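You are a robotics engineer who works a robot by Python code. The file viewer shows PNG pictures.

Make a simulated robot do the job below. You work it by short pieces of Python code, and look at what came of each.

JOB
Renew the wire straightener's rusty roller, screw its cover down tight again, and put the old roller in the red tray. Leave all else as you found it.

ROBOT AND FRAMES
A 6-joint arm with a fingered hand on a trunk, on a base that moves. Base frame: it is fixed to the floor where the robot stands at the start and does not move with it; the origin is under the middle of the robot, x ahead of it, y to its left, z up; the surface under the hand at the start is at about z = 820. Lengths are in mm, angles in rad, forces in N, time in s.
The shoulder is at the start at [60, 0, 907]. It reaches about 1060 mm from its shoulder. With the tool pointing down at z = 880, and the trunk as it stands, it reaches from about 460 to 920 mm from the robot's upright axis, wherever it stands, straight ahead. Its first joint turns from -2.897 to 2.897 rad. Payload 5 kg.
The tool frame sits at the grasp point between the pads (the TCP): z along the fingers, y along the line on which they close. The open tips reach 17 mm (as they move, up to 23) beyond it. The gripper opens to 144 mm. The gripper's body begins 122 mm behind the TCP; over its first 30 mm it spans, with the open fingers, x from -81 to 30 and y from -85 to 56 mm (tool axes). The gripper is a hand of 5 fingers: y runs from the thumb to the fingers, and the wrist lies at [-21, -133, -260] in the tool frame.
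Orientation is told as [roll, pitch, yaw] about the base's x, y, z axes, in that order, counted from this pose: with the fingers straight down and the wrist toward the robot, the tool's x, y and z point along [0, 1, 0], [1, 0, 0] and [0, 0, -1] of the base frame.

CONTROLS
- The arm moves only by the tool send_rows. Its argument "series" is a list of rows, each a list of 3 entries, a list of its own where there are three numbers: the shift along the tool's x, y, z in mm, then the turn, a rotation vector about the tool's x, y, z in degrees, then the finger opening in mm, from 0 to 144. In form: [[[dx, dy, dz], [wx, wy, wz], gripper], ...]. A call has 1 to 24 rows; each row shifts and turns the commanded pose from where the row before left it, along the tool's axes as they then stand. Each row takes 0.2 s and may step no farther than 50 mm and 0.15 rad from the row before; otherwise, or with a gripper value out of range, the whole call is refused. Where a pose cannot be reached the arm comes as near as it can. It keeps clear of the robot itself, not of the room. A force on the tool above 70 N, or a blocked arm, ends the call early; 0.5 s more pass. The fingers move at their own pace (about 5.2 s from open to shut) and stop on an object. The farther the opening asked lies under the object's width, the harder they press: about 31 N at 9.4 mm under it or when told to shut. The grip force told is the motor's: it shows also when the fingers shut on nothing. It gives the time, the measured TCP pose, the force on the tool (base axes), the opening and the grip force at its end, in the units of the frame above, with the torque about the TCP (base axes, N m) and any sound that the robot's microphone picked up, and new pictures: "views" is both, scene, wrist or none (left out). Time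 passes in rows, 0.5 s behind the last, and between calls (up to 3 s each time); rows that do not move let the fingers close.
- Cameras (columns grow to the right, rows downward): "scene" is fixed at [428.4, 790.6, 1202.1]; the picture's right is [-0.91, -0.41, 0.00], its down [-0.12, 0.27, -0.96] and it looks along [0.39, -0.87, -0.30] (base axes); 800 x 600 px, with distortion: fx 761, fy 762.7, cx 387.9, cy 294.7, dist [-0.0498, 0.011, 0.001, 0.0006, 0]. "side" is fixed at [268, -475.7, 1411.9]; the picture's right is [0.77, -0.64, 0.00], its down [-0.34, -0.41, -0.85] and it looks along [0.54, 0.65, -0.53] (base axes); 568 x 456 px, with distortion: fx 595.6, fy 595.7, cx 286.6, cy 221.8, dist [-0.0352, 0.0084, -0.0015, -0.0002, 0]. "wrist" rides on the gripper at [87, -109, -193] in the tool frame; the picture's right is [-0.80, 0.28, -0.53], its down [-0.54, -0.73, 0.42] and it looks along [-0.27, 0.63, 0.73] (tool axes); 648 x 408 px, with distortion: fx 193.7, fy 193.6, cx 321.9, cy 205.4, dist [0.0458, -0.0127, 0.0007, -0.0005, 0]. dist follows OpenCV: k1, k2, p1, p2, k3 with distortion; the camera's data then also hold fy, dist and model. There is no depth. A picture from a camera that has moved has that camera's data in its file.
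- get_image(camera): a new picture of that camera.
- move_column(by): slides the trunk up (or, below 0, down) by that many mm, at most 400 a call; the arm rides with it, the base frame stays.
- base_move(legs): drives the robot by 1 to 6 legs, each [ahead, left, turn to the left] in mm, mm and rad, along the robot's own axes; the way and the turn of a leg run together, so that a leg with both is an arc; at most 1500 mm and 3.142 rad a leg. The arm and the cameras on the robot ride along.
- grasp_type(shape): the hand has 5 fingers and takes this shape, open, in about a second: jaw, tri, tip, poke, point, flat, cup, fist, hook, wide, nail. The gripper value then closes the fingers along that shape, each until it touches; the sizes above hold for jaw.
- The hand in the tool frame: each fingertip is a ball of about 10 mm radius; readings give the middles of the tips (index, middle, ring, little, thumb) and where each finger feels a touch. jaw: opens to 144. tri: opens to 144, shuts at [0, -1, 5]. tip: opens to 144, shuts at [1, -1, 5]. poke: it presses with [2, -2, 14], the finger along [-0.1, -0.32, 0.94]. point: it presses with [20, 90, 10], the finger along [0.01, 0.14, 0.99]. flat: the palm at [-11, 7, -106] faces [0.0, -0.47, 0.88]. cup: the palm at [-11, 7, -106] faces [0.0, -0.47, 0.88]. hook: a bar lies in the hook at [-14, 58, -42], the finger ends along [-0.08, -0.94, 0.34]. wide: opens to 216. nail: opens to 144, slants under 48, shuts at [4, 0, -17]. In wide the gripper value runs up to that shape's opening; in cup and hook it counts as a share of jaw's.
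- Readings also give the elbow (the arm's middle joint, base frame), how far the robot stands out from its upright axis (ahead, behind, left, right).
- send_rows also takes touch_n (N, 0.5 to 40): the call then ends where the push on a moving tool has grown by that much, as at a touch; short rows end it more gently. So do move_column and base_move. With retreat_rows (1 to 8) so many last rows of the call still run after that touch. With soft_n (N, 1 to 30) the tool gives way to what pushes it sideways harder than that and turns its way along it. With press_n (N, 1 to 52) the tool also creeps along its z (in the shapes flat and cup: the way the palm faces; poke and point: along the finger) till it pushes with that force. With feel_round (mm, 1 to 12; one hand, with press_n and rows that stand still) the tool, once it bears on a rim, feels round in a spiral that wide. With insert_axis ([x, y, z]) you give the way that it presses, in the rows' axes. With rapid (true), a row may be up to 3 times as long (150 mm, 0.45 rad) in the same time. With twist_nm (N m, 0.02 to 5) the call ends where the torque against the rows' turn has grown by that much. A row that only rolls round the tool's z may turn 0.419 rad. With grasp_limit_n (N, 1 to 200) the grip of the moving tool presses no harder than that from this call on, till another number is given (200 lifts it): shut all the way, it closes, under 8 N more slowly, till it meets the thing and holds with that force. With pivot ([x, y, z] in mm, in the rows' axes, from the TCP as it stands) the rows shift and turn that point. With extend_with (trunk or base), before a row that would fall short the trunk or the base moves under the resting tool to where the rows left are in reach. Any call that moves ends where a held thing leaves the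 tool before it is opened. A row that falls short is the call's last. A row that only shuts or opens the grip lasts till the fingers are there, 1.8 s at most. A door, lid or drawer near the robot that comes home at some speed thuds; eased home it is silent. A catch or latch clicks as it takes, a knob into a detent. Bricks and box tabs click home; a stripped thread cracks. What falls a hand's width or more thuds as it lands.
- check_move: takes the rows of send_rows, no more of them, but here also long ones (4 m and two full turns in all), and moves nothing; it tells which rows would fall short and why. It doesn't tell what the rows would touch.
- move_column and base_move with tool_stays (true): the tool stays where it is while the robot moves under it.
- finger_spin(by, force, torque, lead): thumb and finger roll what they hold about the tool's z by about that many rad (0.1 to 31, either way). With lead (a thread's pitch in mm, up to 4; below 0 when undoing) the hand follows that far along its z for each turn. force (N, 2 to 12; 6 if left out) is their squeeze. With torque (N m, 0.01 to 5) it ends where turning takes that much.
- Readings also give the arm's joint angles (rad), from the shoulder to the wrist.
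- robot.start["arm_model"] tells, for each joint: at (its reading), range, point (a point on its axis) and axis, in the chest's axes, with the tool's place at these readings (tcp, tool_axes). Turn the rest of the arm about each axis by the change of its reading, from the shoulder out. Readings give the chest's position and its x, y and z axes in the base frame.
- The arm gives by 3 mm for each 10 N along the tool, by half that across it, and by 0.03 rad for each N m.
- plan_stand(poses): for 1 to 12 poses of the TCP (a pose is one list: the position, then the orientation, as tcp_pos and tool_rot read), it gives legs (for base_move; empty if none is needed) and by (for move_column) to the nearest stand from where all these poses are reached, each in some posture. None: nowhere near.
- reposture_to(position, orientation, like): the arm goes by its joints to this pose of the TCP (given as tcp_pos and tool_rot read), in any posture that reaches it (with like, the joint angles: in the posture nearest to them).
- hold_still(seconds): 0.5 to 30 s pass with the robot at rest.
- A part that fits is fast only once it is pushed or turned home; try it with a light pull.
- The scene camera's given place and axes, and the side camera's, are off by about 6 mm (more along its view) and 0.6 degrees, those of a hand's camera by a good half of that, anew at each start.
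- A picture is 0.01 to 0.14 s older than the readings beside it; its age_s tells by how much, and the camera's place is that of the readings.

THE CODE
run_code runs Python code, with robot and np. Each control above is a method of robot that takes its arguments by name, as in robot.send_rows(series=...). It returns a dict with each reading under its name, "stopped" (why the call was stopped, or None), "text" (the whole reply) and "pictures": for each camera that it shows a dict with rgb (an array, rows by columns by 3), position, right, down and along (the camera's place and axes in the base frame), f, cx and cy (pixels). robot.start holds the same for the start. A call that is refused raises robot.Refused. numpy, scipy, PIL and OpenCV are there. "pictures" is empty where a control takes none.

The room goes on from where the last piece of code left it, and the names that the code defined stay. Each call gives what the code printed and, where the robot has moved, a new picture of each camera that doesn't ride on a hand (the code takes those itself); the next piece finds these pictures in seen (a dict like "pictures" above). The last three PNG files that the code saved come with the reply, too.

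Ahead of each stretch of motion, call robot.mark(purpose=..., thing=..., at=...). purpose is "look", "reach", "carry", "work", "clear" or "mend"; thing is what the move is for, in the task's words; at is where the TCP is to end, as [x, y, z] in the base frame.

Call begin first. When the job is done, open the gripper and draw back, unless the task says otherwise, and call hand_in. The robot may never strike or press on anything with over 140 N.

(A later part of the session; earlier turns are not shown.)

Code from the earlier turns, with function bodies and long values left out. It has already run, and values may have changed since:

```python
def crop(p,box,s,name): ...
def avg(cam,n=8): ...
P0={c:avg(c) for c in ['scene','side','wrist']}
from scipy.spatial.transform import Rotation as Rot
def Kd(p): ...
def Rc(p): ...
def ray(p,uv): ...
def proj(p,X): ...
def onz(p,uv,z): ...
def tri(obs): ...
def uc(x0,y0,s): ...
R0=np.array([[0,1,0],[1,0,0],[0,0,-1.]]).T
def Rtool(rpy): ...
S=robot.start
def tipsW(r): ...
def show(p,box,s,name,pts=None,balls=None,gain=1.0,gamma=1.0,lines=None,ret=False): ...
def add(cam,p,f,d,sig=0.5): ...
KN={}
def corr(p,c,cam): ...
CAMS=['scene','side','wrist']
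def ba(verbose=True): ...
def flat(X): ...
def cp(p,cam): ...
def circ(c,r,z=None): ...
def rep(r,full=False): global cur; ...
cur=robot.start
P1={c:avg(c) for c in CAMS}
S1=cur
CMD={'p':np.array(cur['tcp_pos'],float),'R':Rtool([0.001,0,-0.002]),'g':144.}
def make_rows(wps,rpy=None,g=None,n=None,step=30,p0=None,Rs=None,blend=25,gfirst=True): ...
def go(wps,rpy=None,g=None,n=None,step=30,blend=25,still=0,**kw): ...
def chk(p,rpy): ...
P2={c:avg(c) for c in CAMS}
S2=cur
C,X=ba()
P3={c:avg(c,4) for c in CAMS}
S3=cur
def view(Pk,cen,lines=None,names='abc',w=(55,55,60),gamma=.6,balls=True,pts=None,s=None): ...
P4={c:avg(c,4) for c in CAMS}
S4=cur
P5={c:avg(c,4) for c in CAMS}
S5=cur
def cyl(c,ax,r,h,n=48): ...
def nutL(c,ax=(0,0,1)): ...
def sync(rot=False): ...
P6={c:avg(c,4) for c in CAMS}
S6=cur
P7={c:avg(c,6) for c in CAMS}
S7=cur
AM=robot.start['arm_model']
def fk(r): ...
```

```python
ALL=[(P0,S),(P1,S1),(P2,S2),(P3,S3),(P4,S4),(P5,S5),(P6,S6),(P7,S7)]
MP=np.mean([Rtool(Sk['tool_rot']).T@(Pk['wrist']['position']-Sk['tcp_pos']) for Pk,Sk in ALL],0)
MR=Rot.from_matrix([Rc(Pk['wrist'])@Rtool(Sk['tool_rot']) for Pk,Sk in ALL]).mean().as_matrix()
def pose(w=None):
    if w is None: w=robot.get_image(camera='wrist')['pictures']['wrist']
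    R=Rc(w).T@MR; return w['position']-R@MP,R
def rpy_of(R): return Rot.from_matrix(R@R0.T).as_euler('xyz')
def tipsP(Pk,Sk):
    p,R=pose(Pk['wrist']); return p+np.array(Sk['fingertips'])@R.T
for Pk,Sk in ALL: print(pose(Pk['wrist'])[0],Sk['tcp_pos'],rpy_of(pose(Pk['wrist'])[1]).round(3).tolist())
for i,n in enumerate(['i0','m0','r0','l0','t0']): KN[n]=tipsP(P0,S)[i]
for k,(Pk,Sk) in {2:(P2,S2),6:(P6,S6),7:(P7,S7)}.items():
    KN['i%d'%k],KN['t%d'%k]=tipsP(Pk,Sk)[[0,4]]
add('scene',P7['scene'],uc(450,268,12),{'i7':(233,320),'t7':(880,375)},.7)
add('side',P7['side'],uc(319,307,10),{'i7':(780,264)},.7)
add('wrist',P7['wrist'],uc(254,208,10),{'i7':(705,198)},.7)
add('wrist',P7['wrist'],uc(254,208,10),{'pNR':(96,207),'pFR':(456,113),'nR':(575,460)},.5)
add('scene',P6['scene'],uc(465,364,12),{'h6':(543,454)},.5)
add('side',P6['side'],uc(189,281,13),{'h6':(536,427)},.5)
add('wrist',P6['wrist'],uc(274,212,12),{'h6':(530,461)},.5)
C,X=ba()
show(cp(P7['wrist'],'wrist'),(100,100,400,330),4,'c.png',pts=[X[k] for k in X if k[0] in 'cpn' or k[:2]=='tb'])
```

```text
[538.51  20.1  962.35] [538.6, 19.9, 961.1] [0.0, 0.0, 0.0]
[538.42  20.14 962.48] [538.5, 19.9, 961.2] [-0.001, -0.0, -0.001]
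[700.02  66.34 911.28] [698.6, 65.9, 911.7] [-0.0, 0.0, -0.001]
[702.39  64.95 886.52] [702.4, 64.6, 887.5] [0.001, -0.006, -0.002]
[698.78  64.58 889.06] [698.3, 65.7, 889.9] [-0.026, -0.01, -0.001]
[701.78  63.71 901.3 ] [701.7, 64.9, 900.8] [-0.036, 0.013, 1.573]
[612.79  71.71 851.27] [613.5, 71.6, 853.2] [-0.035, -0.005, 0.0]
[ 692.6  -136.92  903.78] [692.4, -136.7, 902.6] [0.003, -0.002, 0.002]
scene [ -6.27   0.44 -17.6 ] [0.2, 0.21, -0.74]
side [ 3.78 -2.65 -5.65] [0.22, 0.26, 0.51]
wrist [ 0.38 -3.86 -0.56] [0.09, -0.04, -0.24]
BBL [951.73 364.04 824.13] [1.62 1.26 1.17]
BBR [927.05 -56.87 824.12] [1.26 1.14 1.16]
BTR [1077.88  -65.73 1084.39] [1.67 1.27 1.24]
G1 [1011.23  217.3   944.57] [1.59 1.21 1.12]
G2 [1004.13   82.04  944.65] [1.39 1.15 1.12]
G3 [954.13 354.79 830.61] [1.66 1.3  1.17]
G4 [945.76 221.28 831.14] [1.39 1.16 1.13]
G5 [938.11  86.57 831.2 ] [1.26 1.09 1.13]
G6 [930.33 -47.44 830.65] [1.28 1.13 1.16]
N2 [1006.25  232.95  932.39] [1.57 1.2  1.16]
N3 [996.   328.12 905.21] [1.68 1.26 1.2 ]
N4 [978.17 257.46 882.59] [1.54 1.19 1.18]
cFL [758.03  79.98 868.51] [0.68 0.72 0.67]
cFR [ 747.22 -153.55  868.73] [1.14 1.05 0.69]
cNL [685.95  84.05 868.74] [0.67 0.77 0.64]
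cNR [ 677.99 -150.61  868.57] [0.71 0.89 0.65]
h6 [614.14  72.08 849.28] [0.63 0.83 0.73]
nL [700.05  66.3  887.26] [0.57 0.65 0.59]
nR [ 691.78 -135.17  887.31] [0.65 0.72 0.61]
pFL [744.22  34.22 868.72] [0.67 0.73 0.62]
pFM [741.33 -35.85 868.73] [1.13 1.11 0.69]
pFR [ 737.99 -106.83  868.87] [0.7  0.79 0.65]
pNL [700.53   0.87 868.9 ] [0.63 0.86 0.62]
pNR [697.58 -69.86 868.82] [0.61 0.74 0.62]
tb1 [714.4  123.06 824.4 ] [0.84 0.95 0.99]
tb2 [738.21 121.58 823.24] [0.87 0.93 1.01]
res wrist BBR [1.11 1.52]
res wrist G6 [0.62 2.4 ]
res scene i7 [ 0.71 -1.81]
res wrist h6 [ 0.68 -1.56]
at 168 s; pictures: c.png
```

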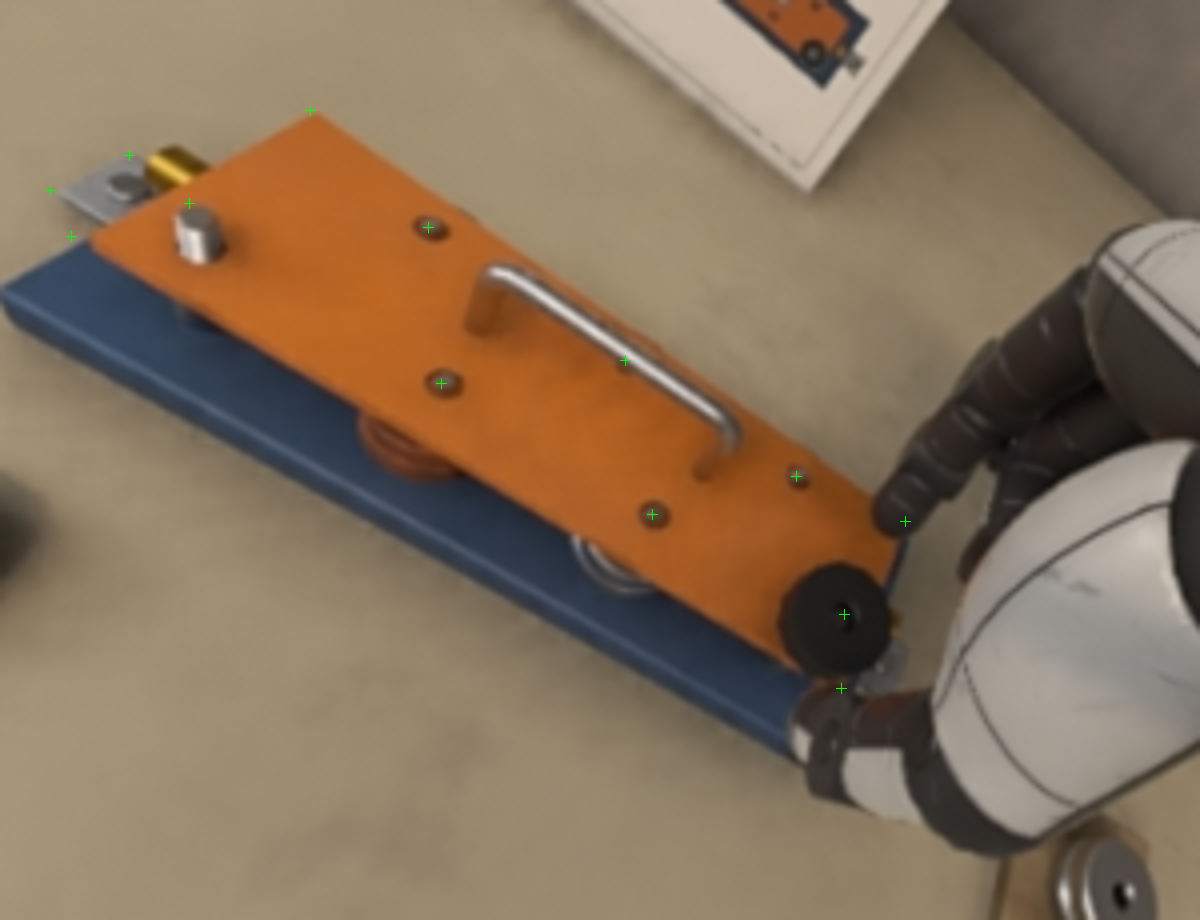

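```python
add('wrist',P7['wrist'],uc(100,100,4),{'pNL':(444,383),'pFL':(430,228),'cFL':(316,110),'cNL':(89,236),'tb1':(60,192),'BBR':(808,186),'G6':(802,162)},.7)
C,X=ba(False); print(X['nL'],X['nR'],C)
def sync2(rot=False,w=.65):
    p,R=pose(); CMD['p']=w*p+(1-w)*np.array(cur['tcp_pos'])
    if rot: CMD['R']=Rot.from_matrix([R,Rtool(cur['tool_rot'])]).mean().as_matrix()
sync2(True)
r=go([[691.8,-135.5,888.5]],rpy=[0,0,0],g=44,n=3,touch_n=4)
print(pose()[0])
r=go([CMD['p']],g=0,n=1,still=1,grasp_limit_n=12)
P8={c:avg(c,4) for c in CAMS}; S8=cur; print(pose()[0])
view(P8,X['nR'],nutL(X['nR']),w=(45,55,55),gamma=.55)
```

```text
[700.03  66.45 887.27] [ 691.91 -135.19  887.32] {'scene': array([ -5.68,   0.69, -19.02,   0.  ,   0.  ,  -0.01]), 'side': array([ 4.39, -1.92, -5.94,  0.  ,  0.01,  0.01]), 'wrist': array([ 0.41, -4.13, -1.94,  0.  , -0.  , -0.  ])}
clock: 168.9 | tcp_pos: [693.7, -134.6, 886.7] | tool_rot: [0.002, 0.007, -0.002] | contact_force: [0.4, 0.5, -0.3] | moment: [-0.01, -0.03, -0.01] | grip_width: 45.8 | grip_force: 0.0 | fingertips: [[0.3, 31.4, 5.2], [-11.6, -5.4, -67.5], [-36.0, -10.6, -77.7], [-50.8, -11.9, -87.5], [-0.1, -32.8, 3.6]] | joints allow a turn about the tool's z of: [2.269, -1.571]
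cmd [ 691.8 -135.5  888.5]
[ 693.63 -133.98  886.08]
clock: 170.8 | tcp_pos: [693.9, -134.6, 886.8] | tool_rot: [0.001, 0.005, -0.001] | contact_force: [1.1, 0.4, 1.3] | mean force: [0.34, 0.16, 0.16] | moment: [0.0, -0.01, -0.01] | grip_width: 31.1 | grip_force: 12.4 | fingertips: [[0.4, 21.9, 5.6], [-12.3, -4.7, -78.2], [-35.0, -8.8, -88.4], [-50.9, -9.9, -96.0], [0.3, -29.7, 3.6]] | touch: [[-1.2, 15.5, 6.7], -, -, -, [0.2, -20.9, 3.7]] | joints allow a turn about the tool's z of: [2.269, -1.571]
cmd [ 691.8 -135.5  888.5]
[ 693.79 -134.01  886.14]
scene crop (np.int64(450), np.int64(268), 12)
side crop (np.int64(320), np.int64(307), 10)
wrist crop (np.int64(265), np.int64(207), 10)
at 171 s; pictures: scene, side, a.png, b.png, c.png
```

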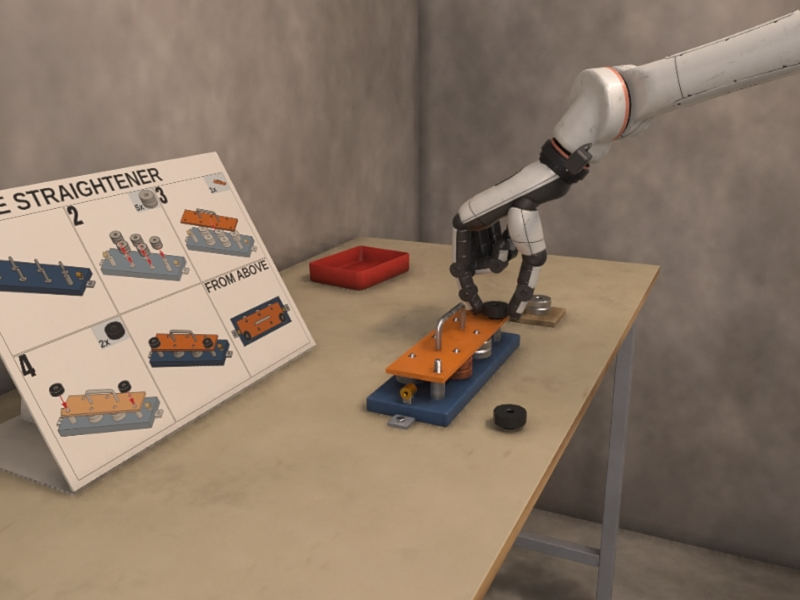

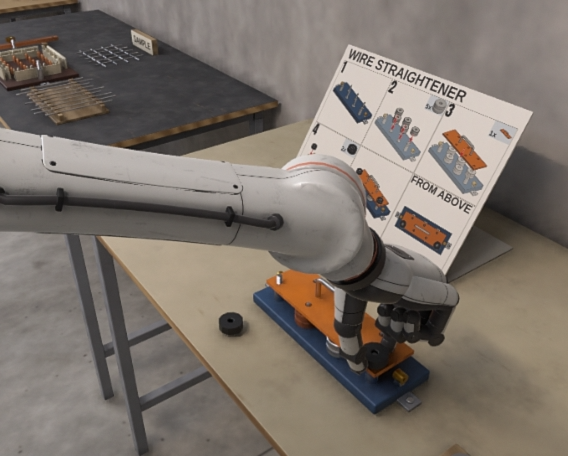

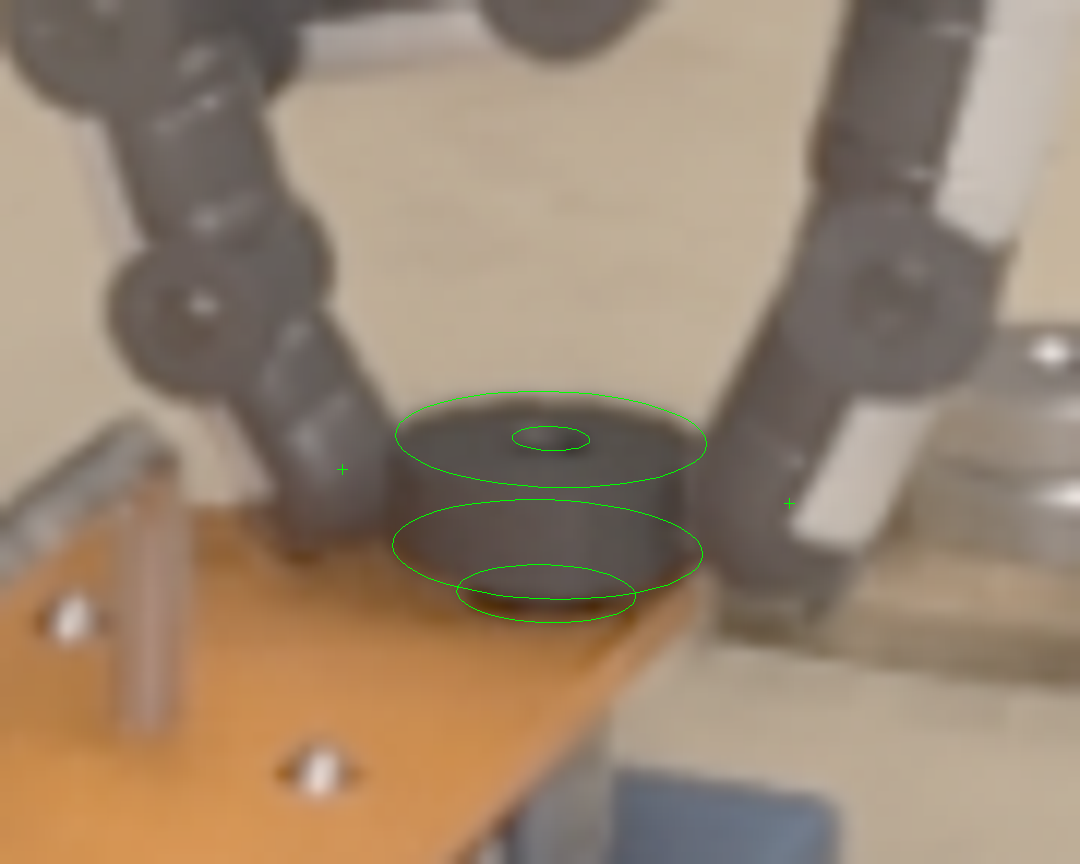

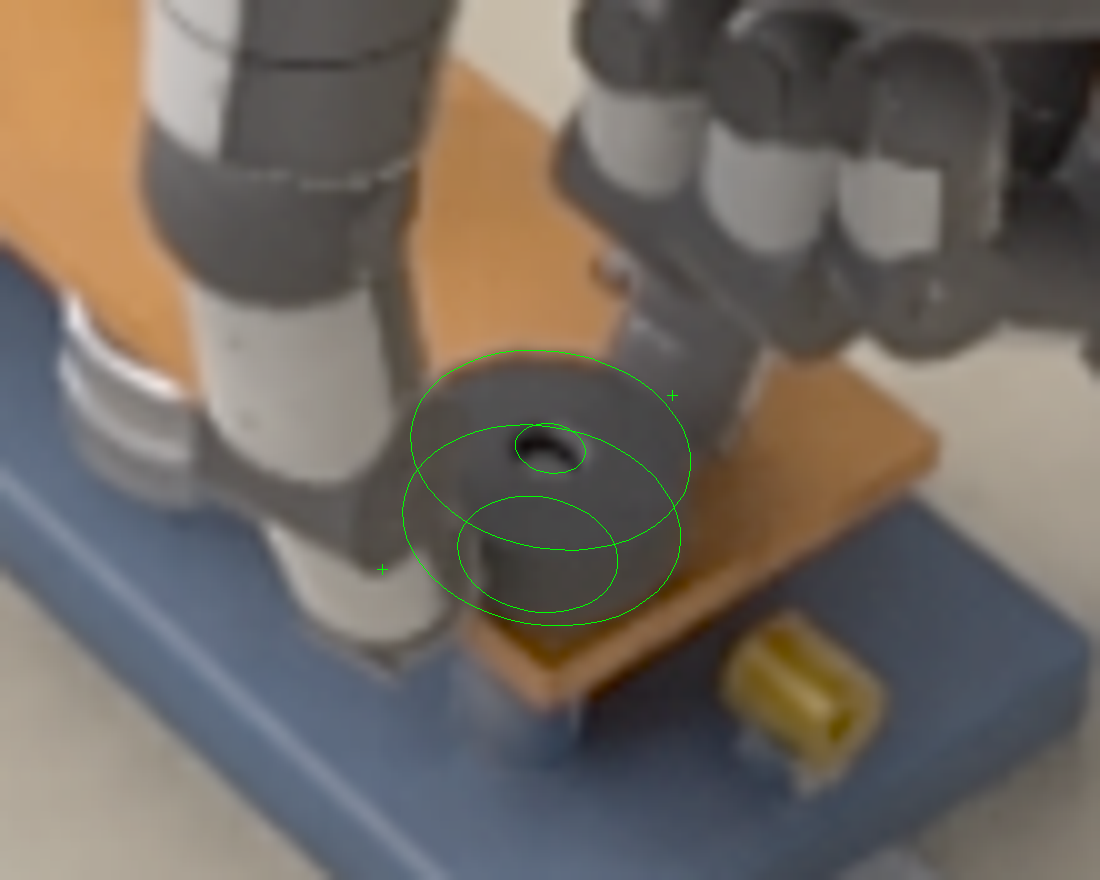

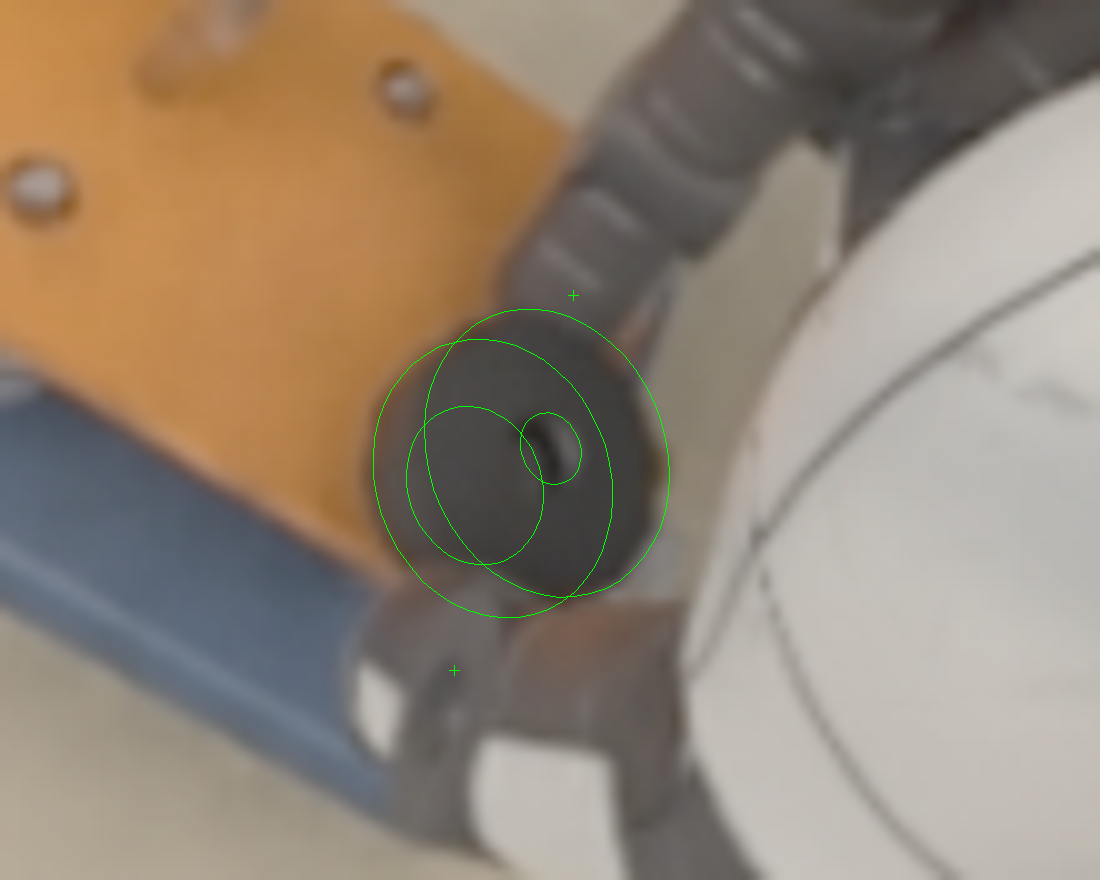

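```python
robot.mark(purpose='work',thing='right cover nut',at=[691.8,-135,899])
r=go([CMD['p']+[-2,0,1]],n=1)
r=rep(robot.finger_spin(by=-31,force=8,torque=1.0,lead=-1.25))
P9={c:avg(c,4) for c in CAMS}; S9=cur; print(pose()[0])
h=pose()[0]+[0,0,-2]
view(P9,h,nutL(h),w=(45,55,55),gamma=.55)
```

```text
clock: 171.3 | tcp_pos: [693.5, -133.2, 888.1] | tool_rot: [0.001, 0.003, -0.001] | contact_force: [4.6, 0.6, -0.7] | moment: [0.02, -0.08, 0.03] | grip_width: 28.7 | grip_force: 11.9 | fingertips: [[0.2, 23.2, 5.9], [-12.1, -4.5, -84.1], [-36.0, -8.2, -91.6], [-51.0, -8.1, -99.5], [0.4, -27.7, 4.3]] | touch: [[-1.9, 16.8, 6.0], -, -, -, [-0.2, -18.1, 4.7]] | joints allow a turn about the tool's z of: [2.269, -1.745]
cmd [ 689.8 -135.5  889.5]
clock: 234.5 | tcp_pos: [692.3, -132.7, 890.1] | tool_rot: [-0.027, -0.007, 1.228] | contact_force: [-0.3, 0.3, 0.9] | mean force: [0.78, -0.38, -0.24] | moment: [-0.02, 0.0, -0.01] | grip_width: 43.2 | grip_force: 0.0 | fingertips: [[0.2, 31.1, 6.4], [-13.4, -4.3, -71.2], [-35.5, -9.8, -80.6], [-51.9, -11.0, -89.8], [0.3, -31.8, 3.8]] | fingers rolled: -10.647 | strokes: 5
[ 690.93 -133.31  890.09]
scene crop (np.int64(451), np.int64(268), 12)
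side crop (np.int64(318), np.int64(306), 10)
wrist crop (np.int64(263), np.int64(206), 10)
at 235 s; pictures: scene, side, a.png, b.png, c.png
```

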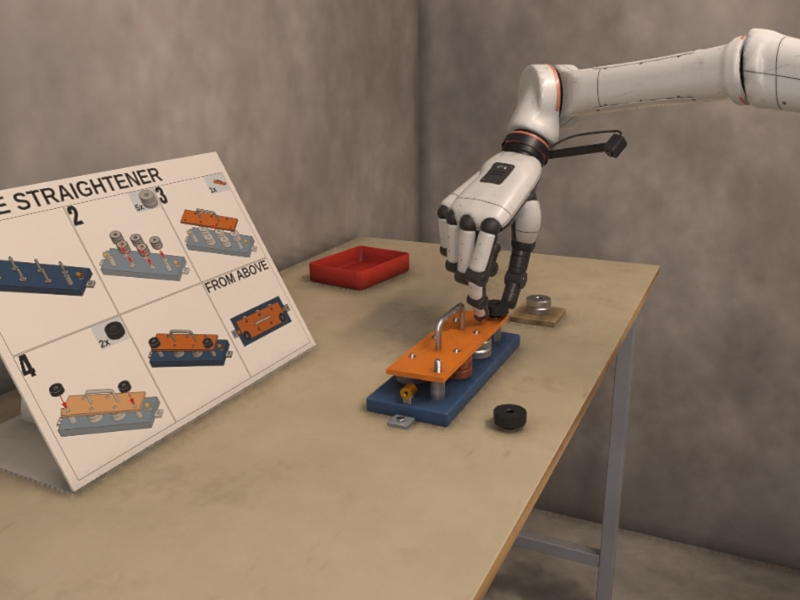

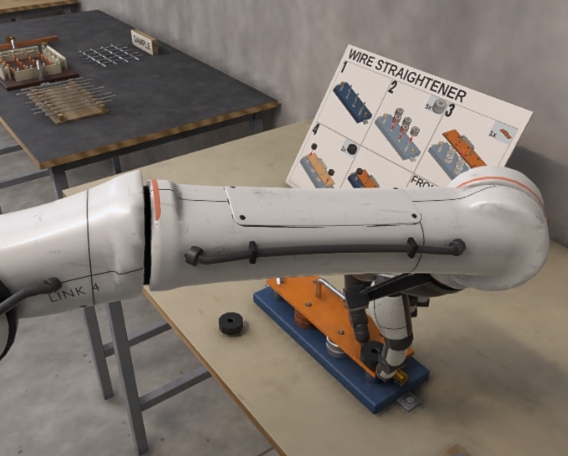

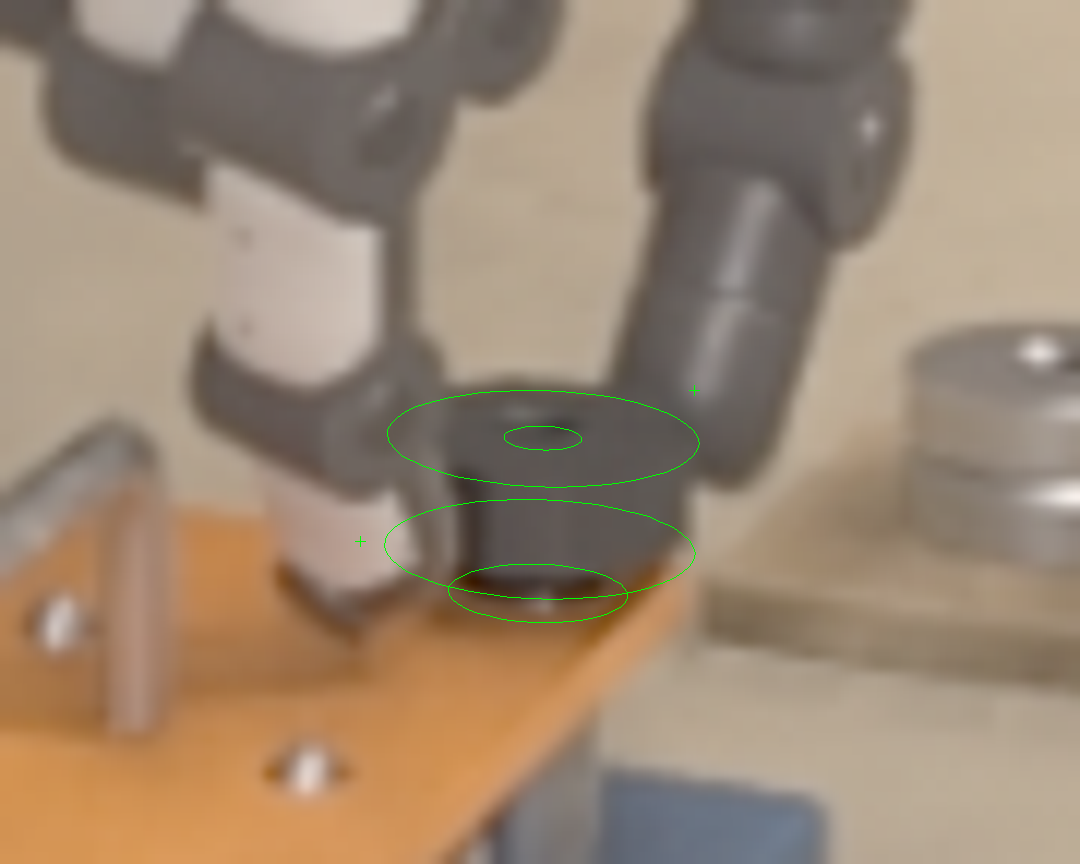

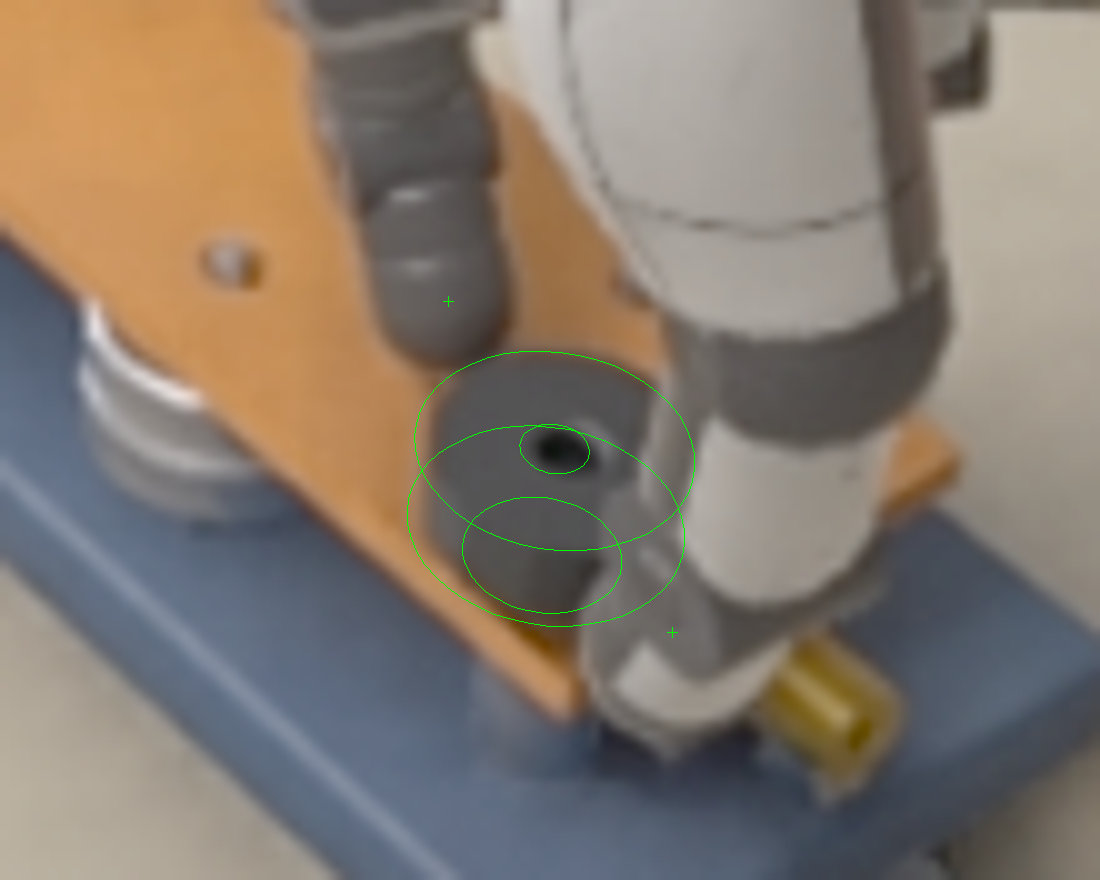

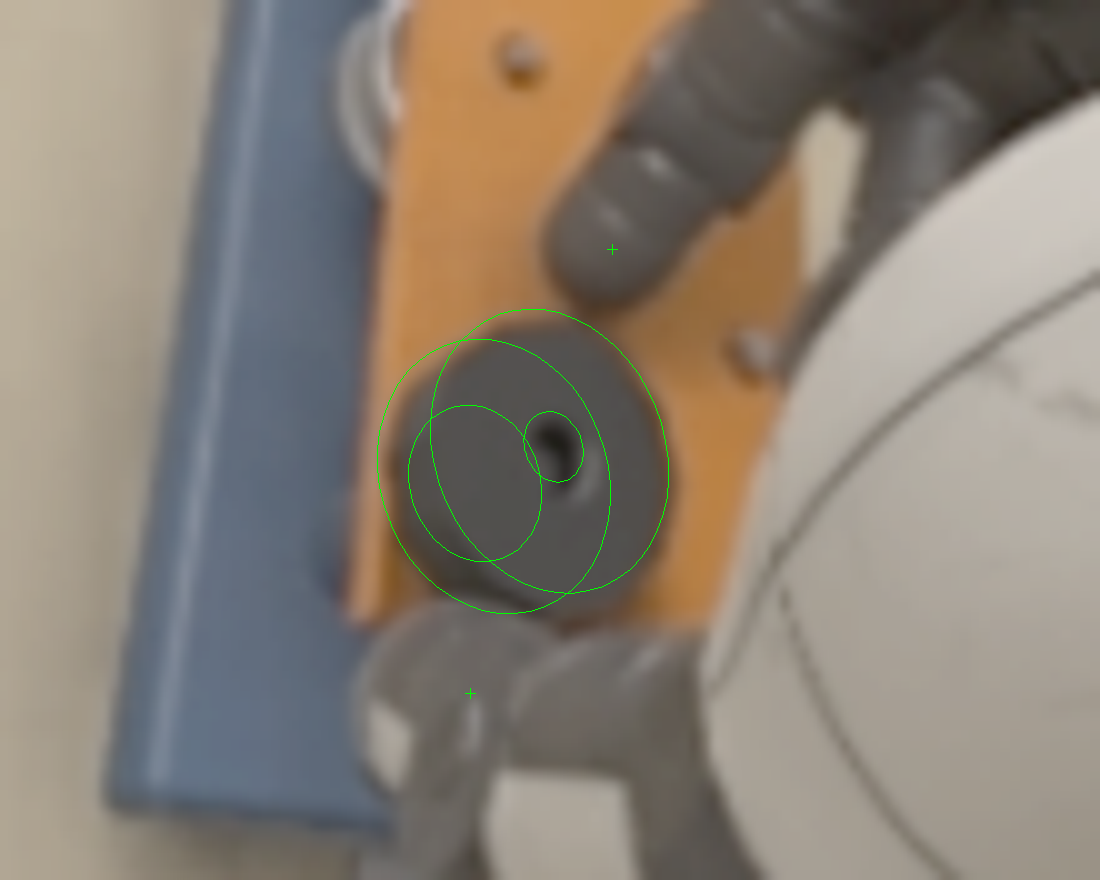

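```python
r=rep(robot.finger_spin(by=-31,force=6,lead=-1.25))
print(r['stopped'])
if not r['stopped'] and 'stopped' not in r['text']:
    r=rep(robot.finger_spin(by=-31,force=6,lead=-1.25))
P9={c:avg(c,4) for c in CAMS}; S9=cur; print(pose()[0],cur['joint angles'])
h=pose()[0]+[0,0,-2]
view(P9,h,nutL(h),w=(45,55,55),gamma=.55)
```

```text
clock: 307.9 | tcp_pos: [689.0, -134.9, 893.8] | tool_rot: [-0.058, -0.017, 1.401] | contact_force: [0.3, 0.0, -0.1] | mean force: [0.27, -0.37, 0.01] | moment: [-0.01, 0.0, 0.01] | grip_width: 43.8 | grip_force: 0.0 | fingertips: [[0.3, 31.8, 6.3], [-11.9, -5.3, -69.1], [-36.0, -8.9, -81.2], [-51.7, -9.7, -89.3], [-0.4, -32.8, 3.9]] | fingers rolled: -12.741 | strokes: 5
None
clock: 328.3 | tcp_pos: [690.7, -133.8, 899.6] | tool_rot: [-0.063, -0.018, 1.404] | contact_force: [-0.6, -0.1, -0.1] | moment: [-0.04, 0.03, -0.02] | grip_width: 31.1 | grip_force: 6.4 | fingertips: [[-0.9, 24.6, 5.6], [-11.6, -3.1, -83.3], [-36.1, -6.9, -93.8], [-51.8, -8.7, -99.9], [0.3, -25.6, 4.0]] | touch: [[-0.3, 19.0, 5.2], -, -, -, [-0.4, -16.9, 5.2]] | fingers rolled: -2.094 | strokes: 2 | stopped: it has come off its thread and is still held
[ 690.54 -134.67  898.72] [0.417, 0.693, 0.0, 0.96, 0.012, 1.965, -2.503]
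scene crop (np.int64(452), np.int64(262), 12)
side crop (np.int64(319), np.int64(302), 10)
wrist crop (np.int64(263), np.int64(206), 10)
at 328 s; pictures: scene, side, a.png, b.png, c.png
```

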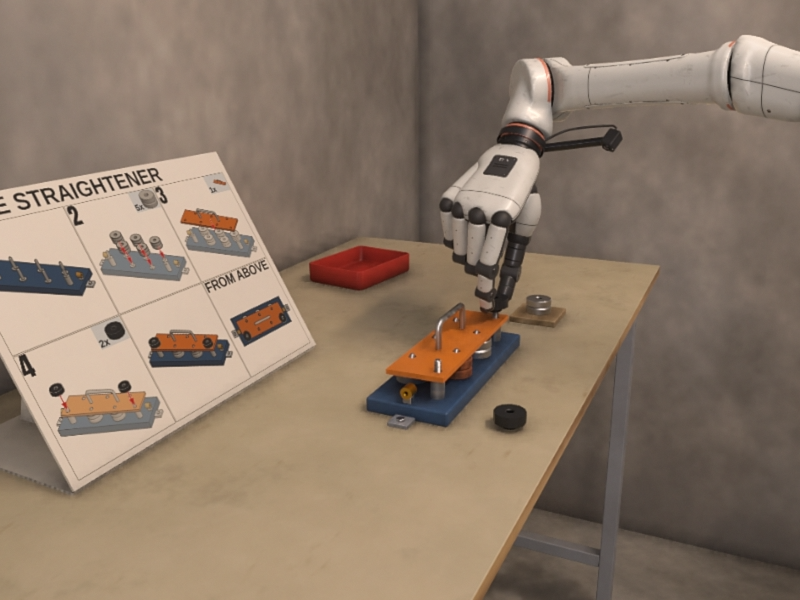

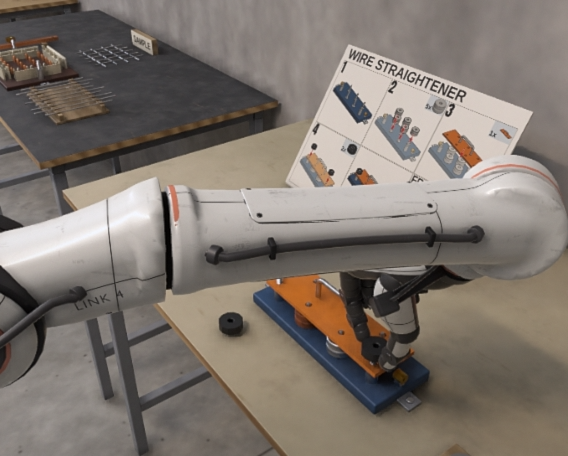

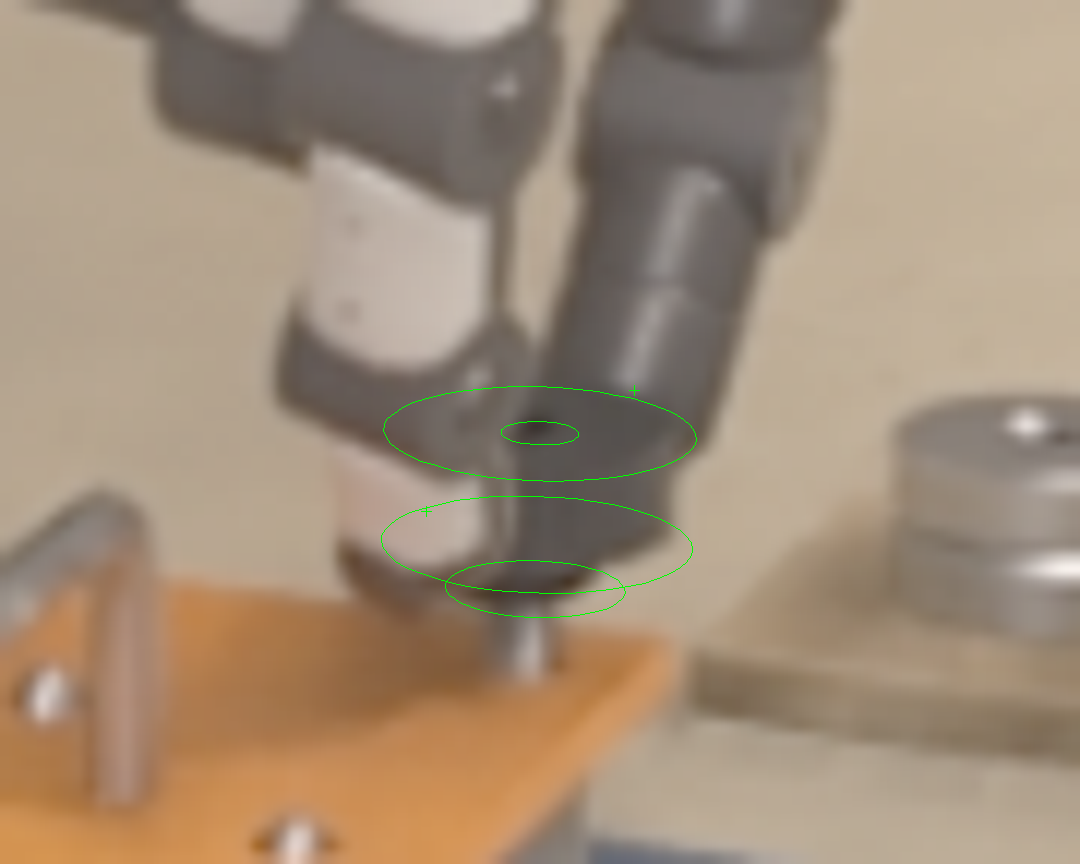

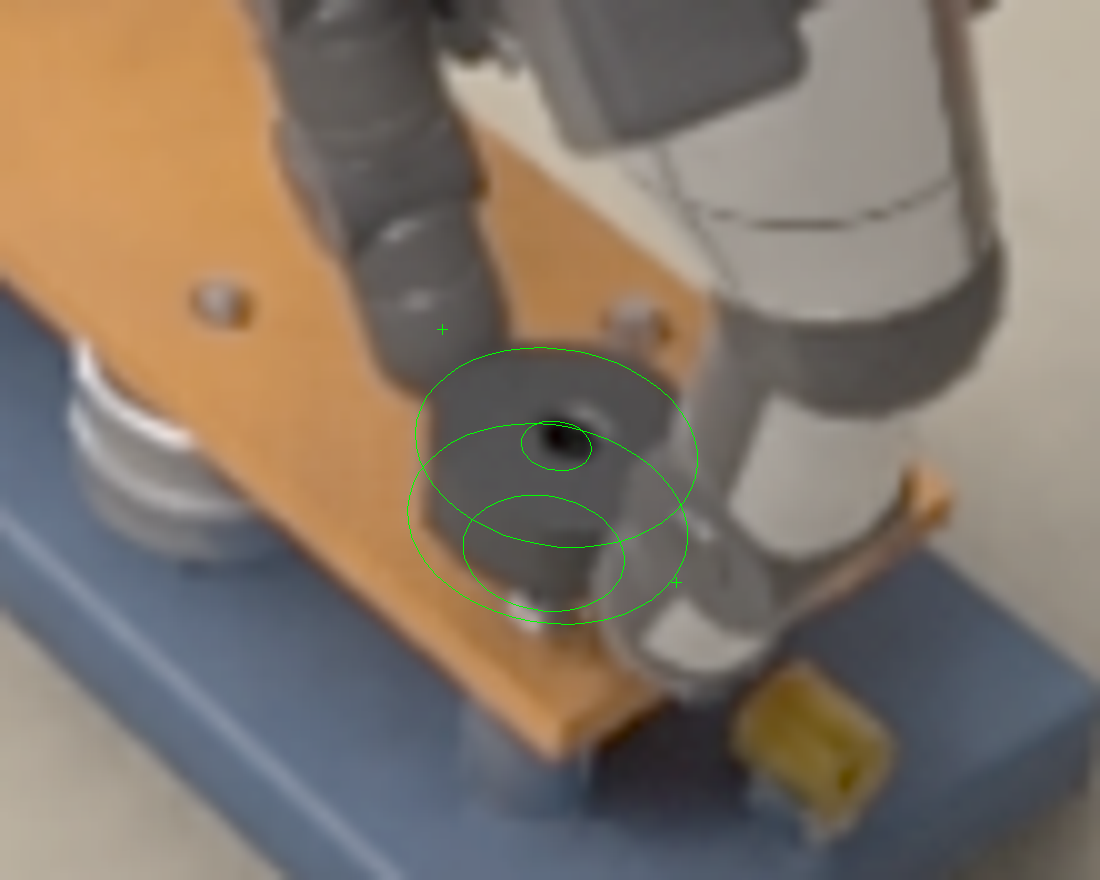

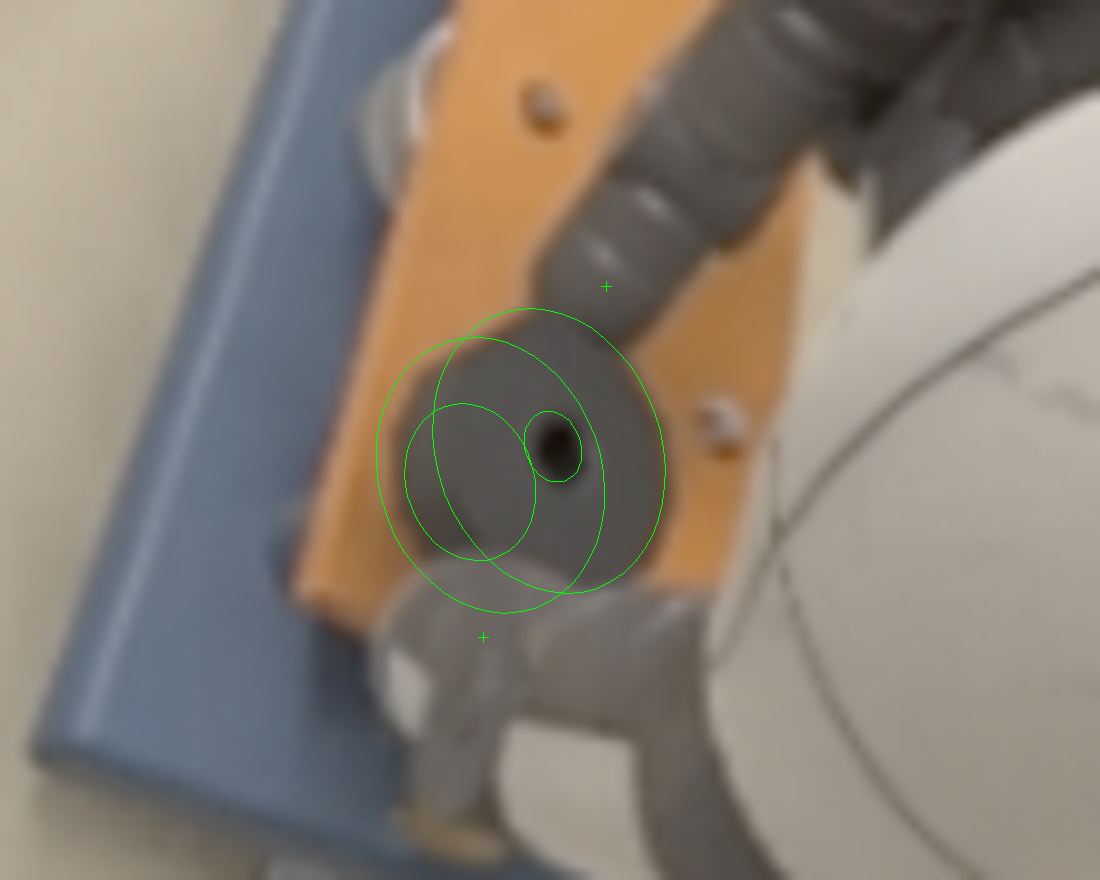

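```python
sync2(True); CMD['g']=0
robot.mark(purpose='carry',thing='right cover nut',at=[610,-132,840])
r=go([CMD['p']+[0.5,0,18]],n=3,grasp_limit_n=8)
r=go([[610,-132,921],[610,-132,852]],rpy=[-.06,-.017,0],n=15,blend=45)
r=go([[610,-132,835]],n=6,touch_n=2)
P10={c:avg(c,4) for c in CAMS}; S10=cur; print(pose()[0],cur['joint angles'])
h=pose()[0]+[0,0,-1]
view(P10,h,nutL(h),w=(45,55,55),gamma=.55)
```

```text
clock: 329.3 | tcp_pos: [690.1, -135.4, 919.2] | tool_rot: [-0.064, -0.019, 1.404] | contact_force: [-0.1, 0.5, -0.9] | moment: [-0.06, -0.03, 0.01] | grip_width: 30.8 | grip_force: 8.6 | fingertips: [[0.9, 24.6, 5.6], [-11.6, -3.1, -83.3], [-35.2, -6.0, -93.2], [-51.8, -8.7, -99.9], [-1.7, -25.2, 4.4]] | touch: [[0.7, 17.8, 4.8], -, -, -, [-0.8, -16.4, 5.0]] | joints allow a turn about the tool's z of: [3.84, -0.349]
cmd [ 691.09 -134.37  917.03]
clock: 332.6 | tcp_pos: [608.0, -131.8, 852.5] | tool_rot: [-0.059, -0.021, 0.001] | contact_force: [-0.3, -0.4, -0.2] | moment: [-0.01, 0.01, -0.01] | grip_width: 30.1 | grip_force: 7.5 | fingertips: [[0.4, 26.3, 5.8], [-11.6, -3.1, -83.3], [-35.2, -6.0, -93.2], [-51.8, -8.7, -99.9], [0.7, -26.3, 3.7]] | touch: [[0.8, 18.1, 4.8], -, -, -, [0.1, -16.9, 5.2]] | joints allow a turn about the tool's z of: [0.0, -1.745]
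cmd [ 610. -132.  852.]
STOPPED stopped in row 6: the force on the tool changed by as much as was asked; the commanded pose now lies on the row's line, as far along as the tool got
clock: 334.3 | tcp_pos: [608.9, -131.4, 840.2] | tool_rot: [-0.06, -0.021, 0.003] | contact_force: [0.4, 0.4, 0.3] | moment: [-0.01, -0.01, -0.02] | grip_width: 30.1 | grip_force: 7.7 | fingertips: [[0.4, 26.3, 5.8], [-11.6, -3.1, -83.3], [-35.2, -6.0, -93.2], [-51.8, -8.7, -99.9], [0.7, -26.3, 3.7]] | touch: [[0.6, 18.3, 5.4], -, -, -, [0.3, -16.7, 5.2]] | joints allow a turn about the tool's z of: [0.0, -1.745] | stopped in row 6: the force on the tool changed by as much as was asked; the commanded pose now lies on the row's line, as far along as the tool got
cmd [ 608.9 -131.4  840.2]
[ 607.06 -131.88  840.33] [0.325, 0.035, 0.0, 2.03, 0.227, 0.517, -0.75]
scene crop (np.int64(511), np.int64(311), 12)
side crop (np.int64(265), np.int64(366), 10)
wrist crop (np.int64(263), np.int64(206), 10)
at 334 s; pictures: scene, side, a.png, b.png, c.png
```

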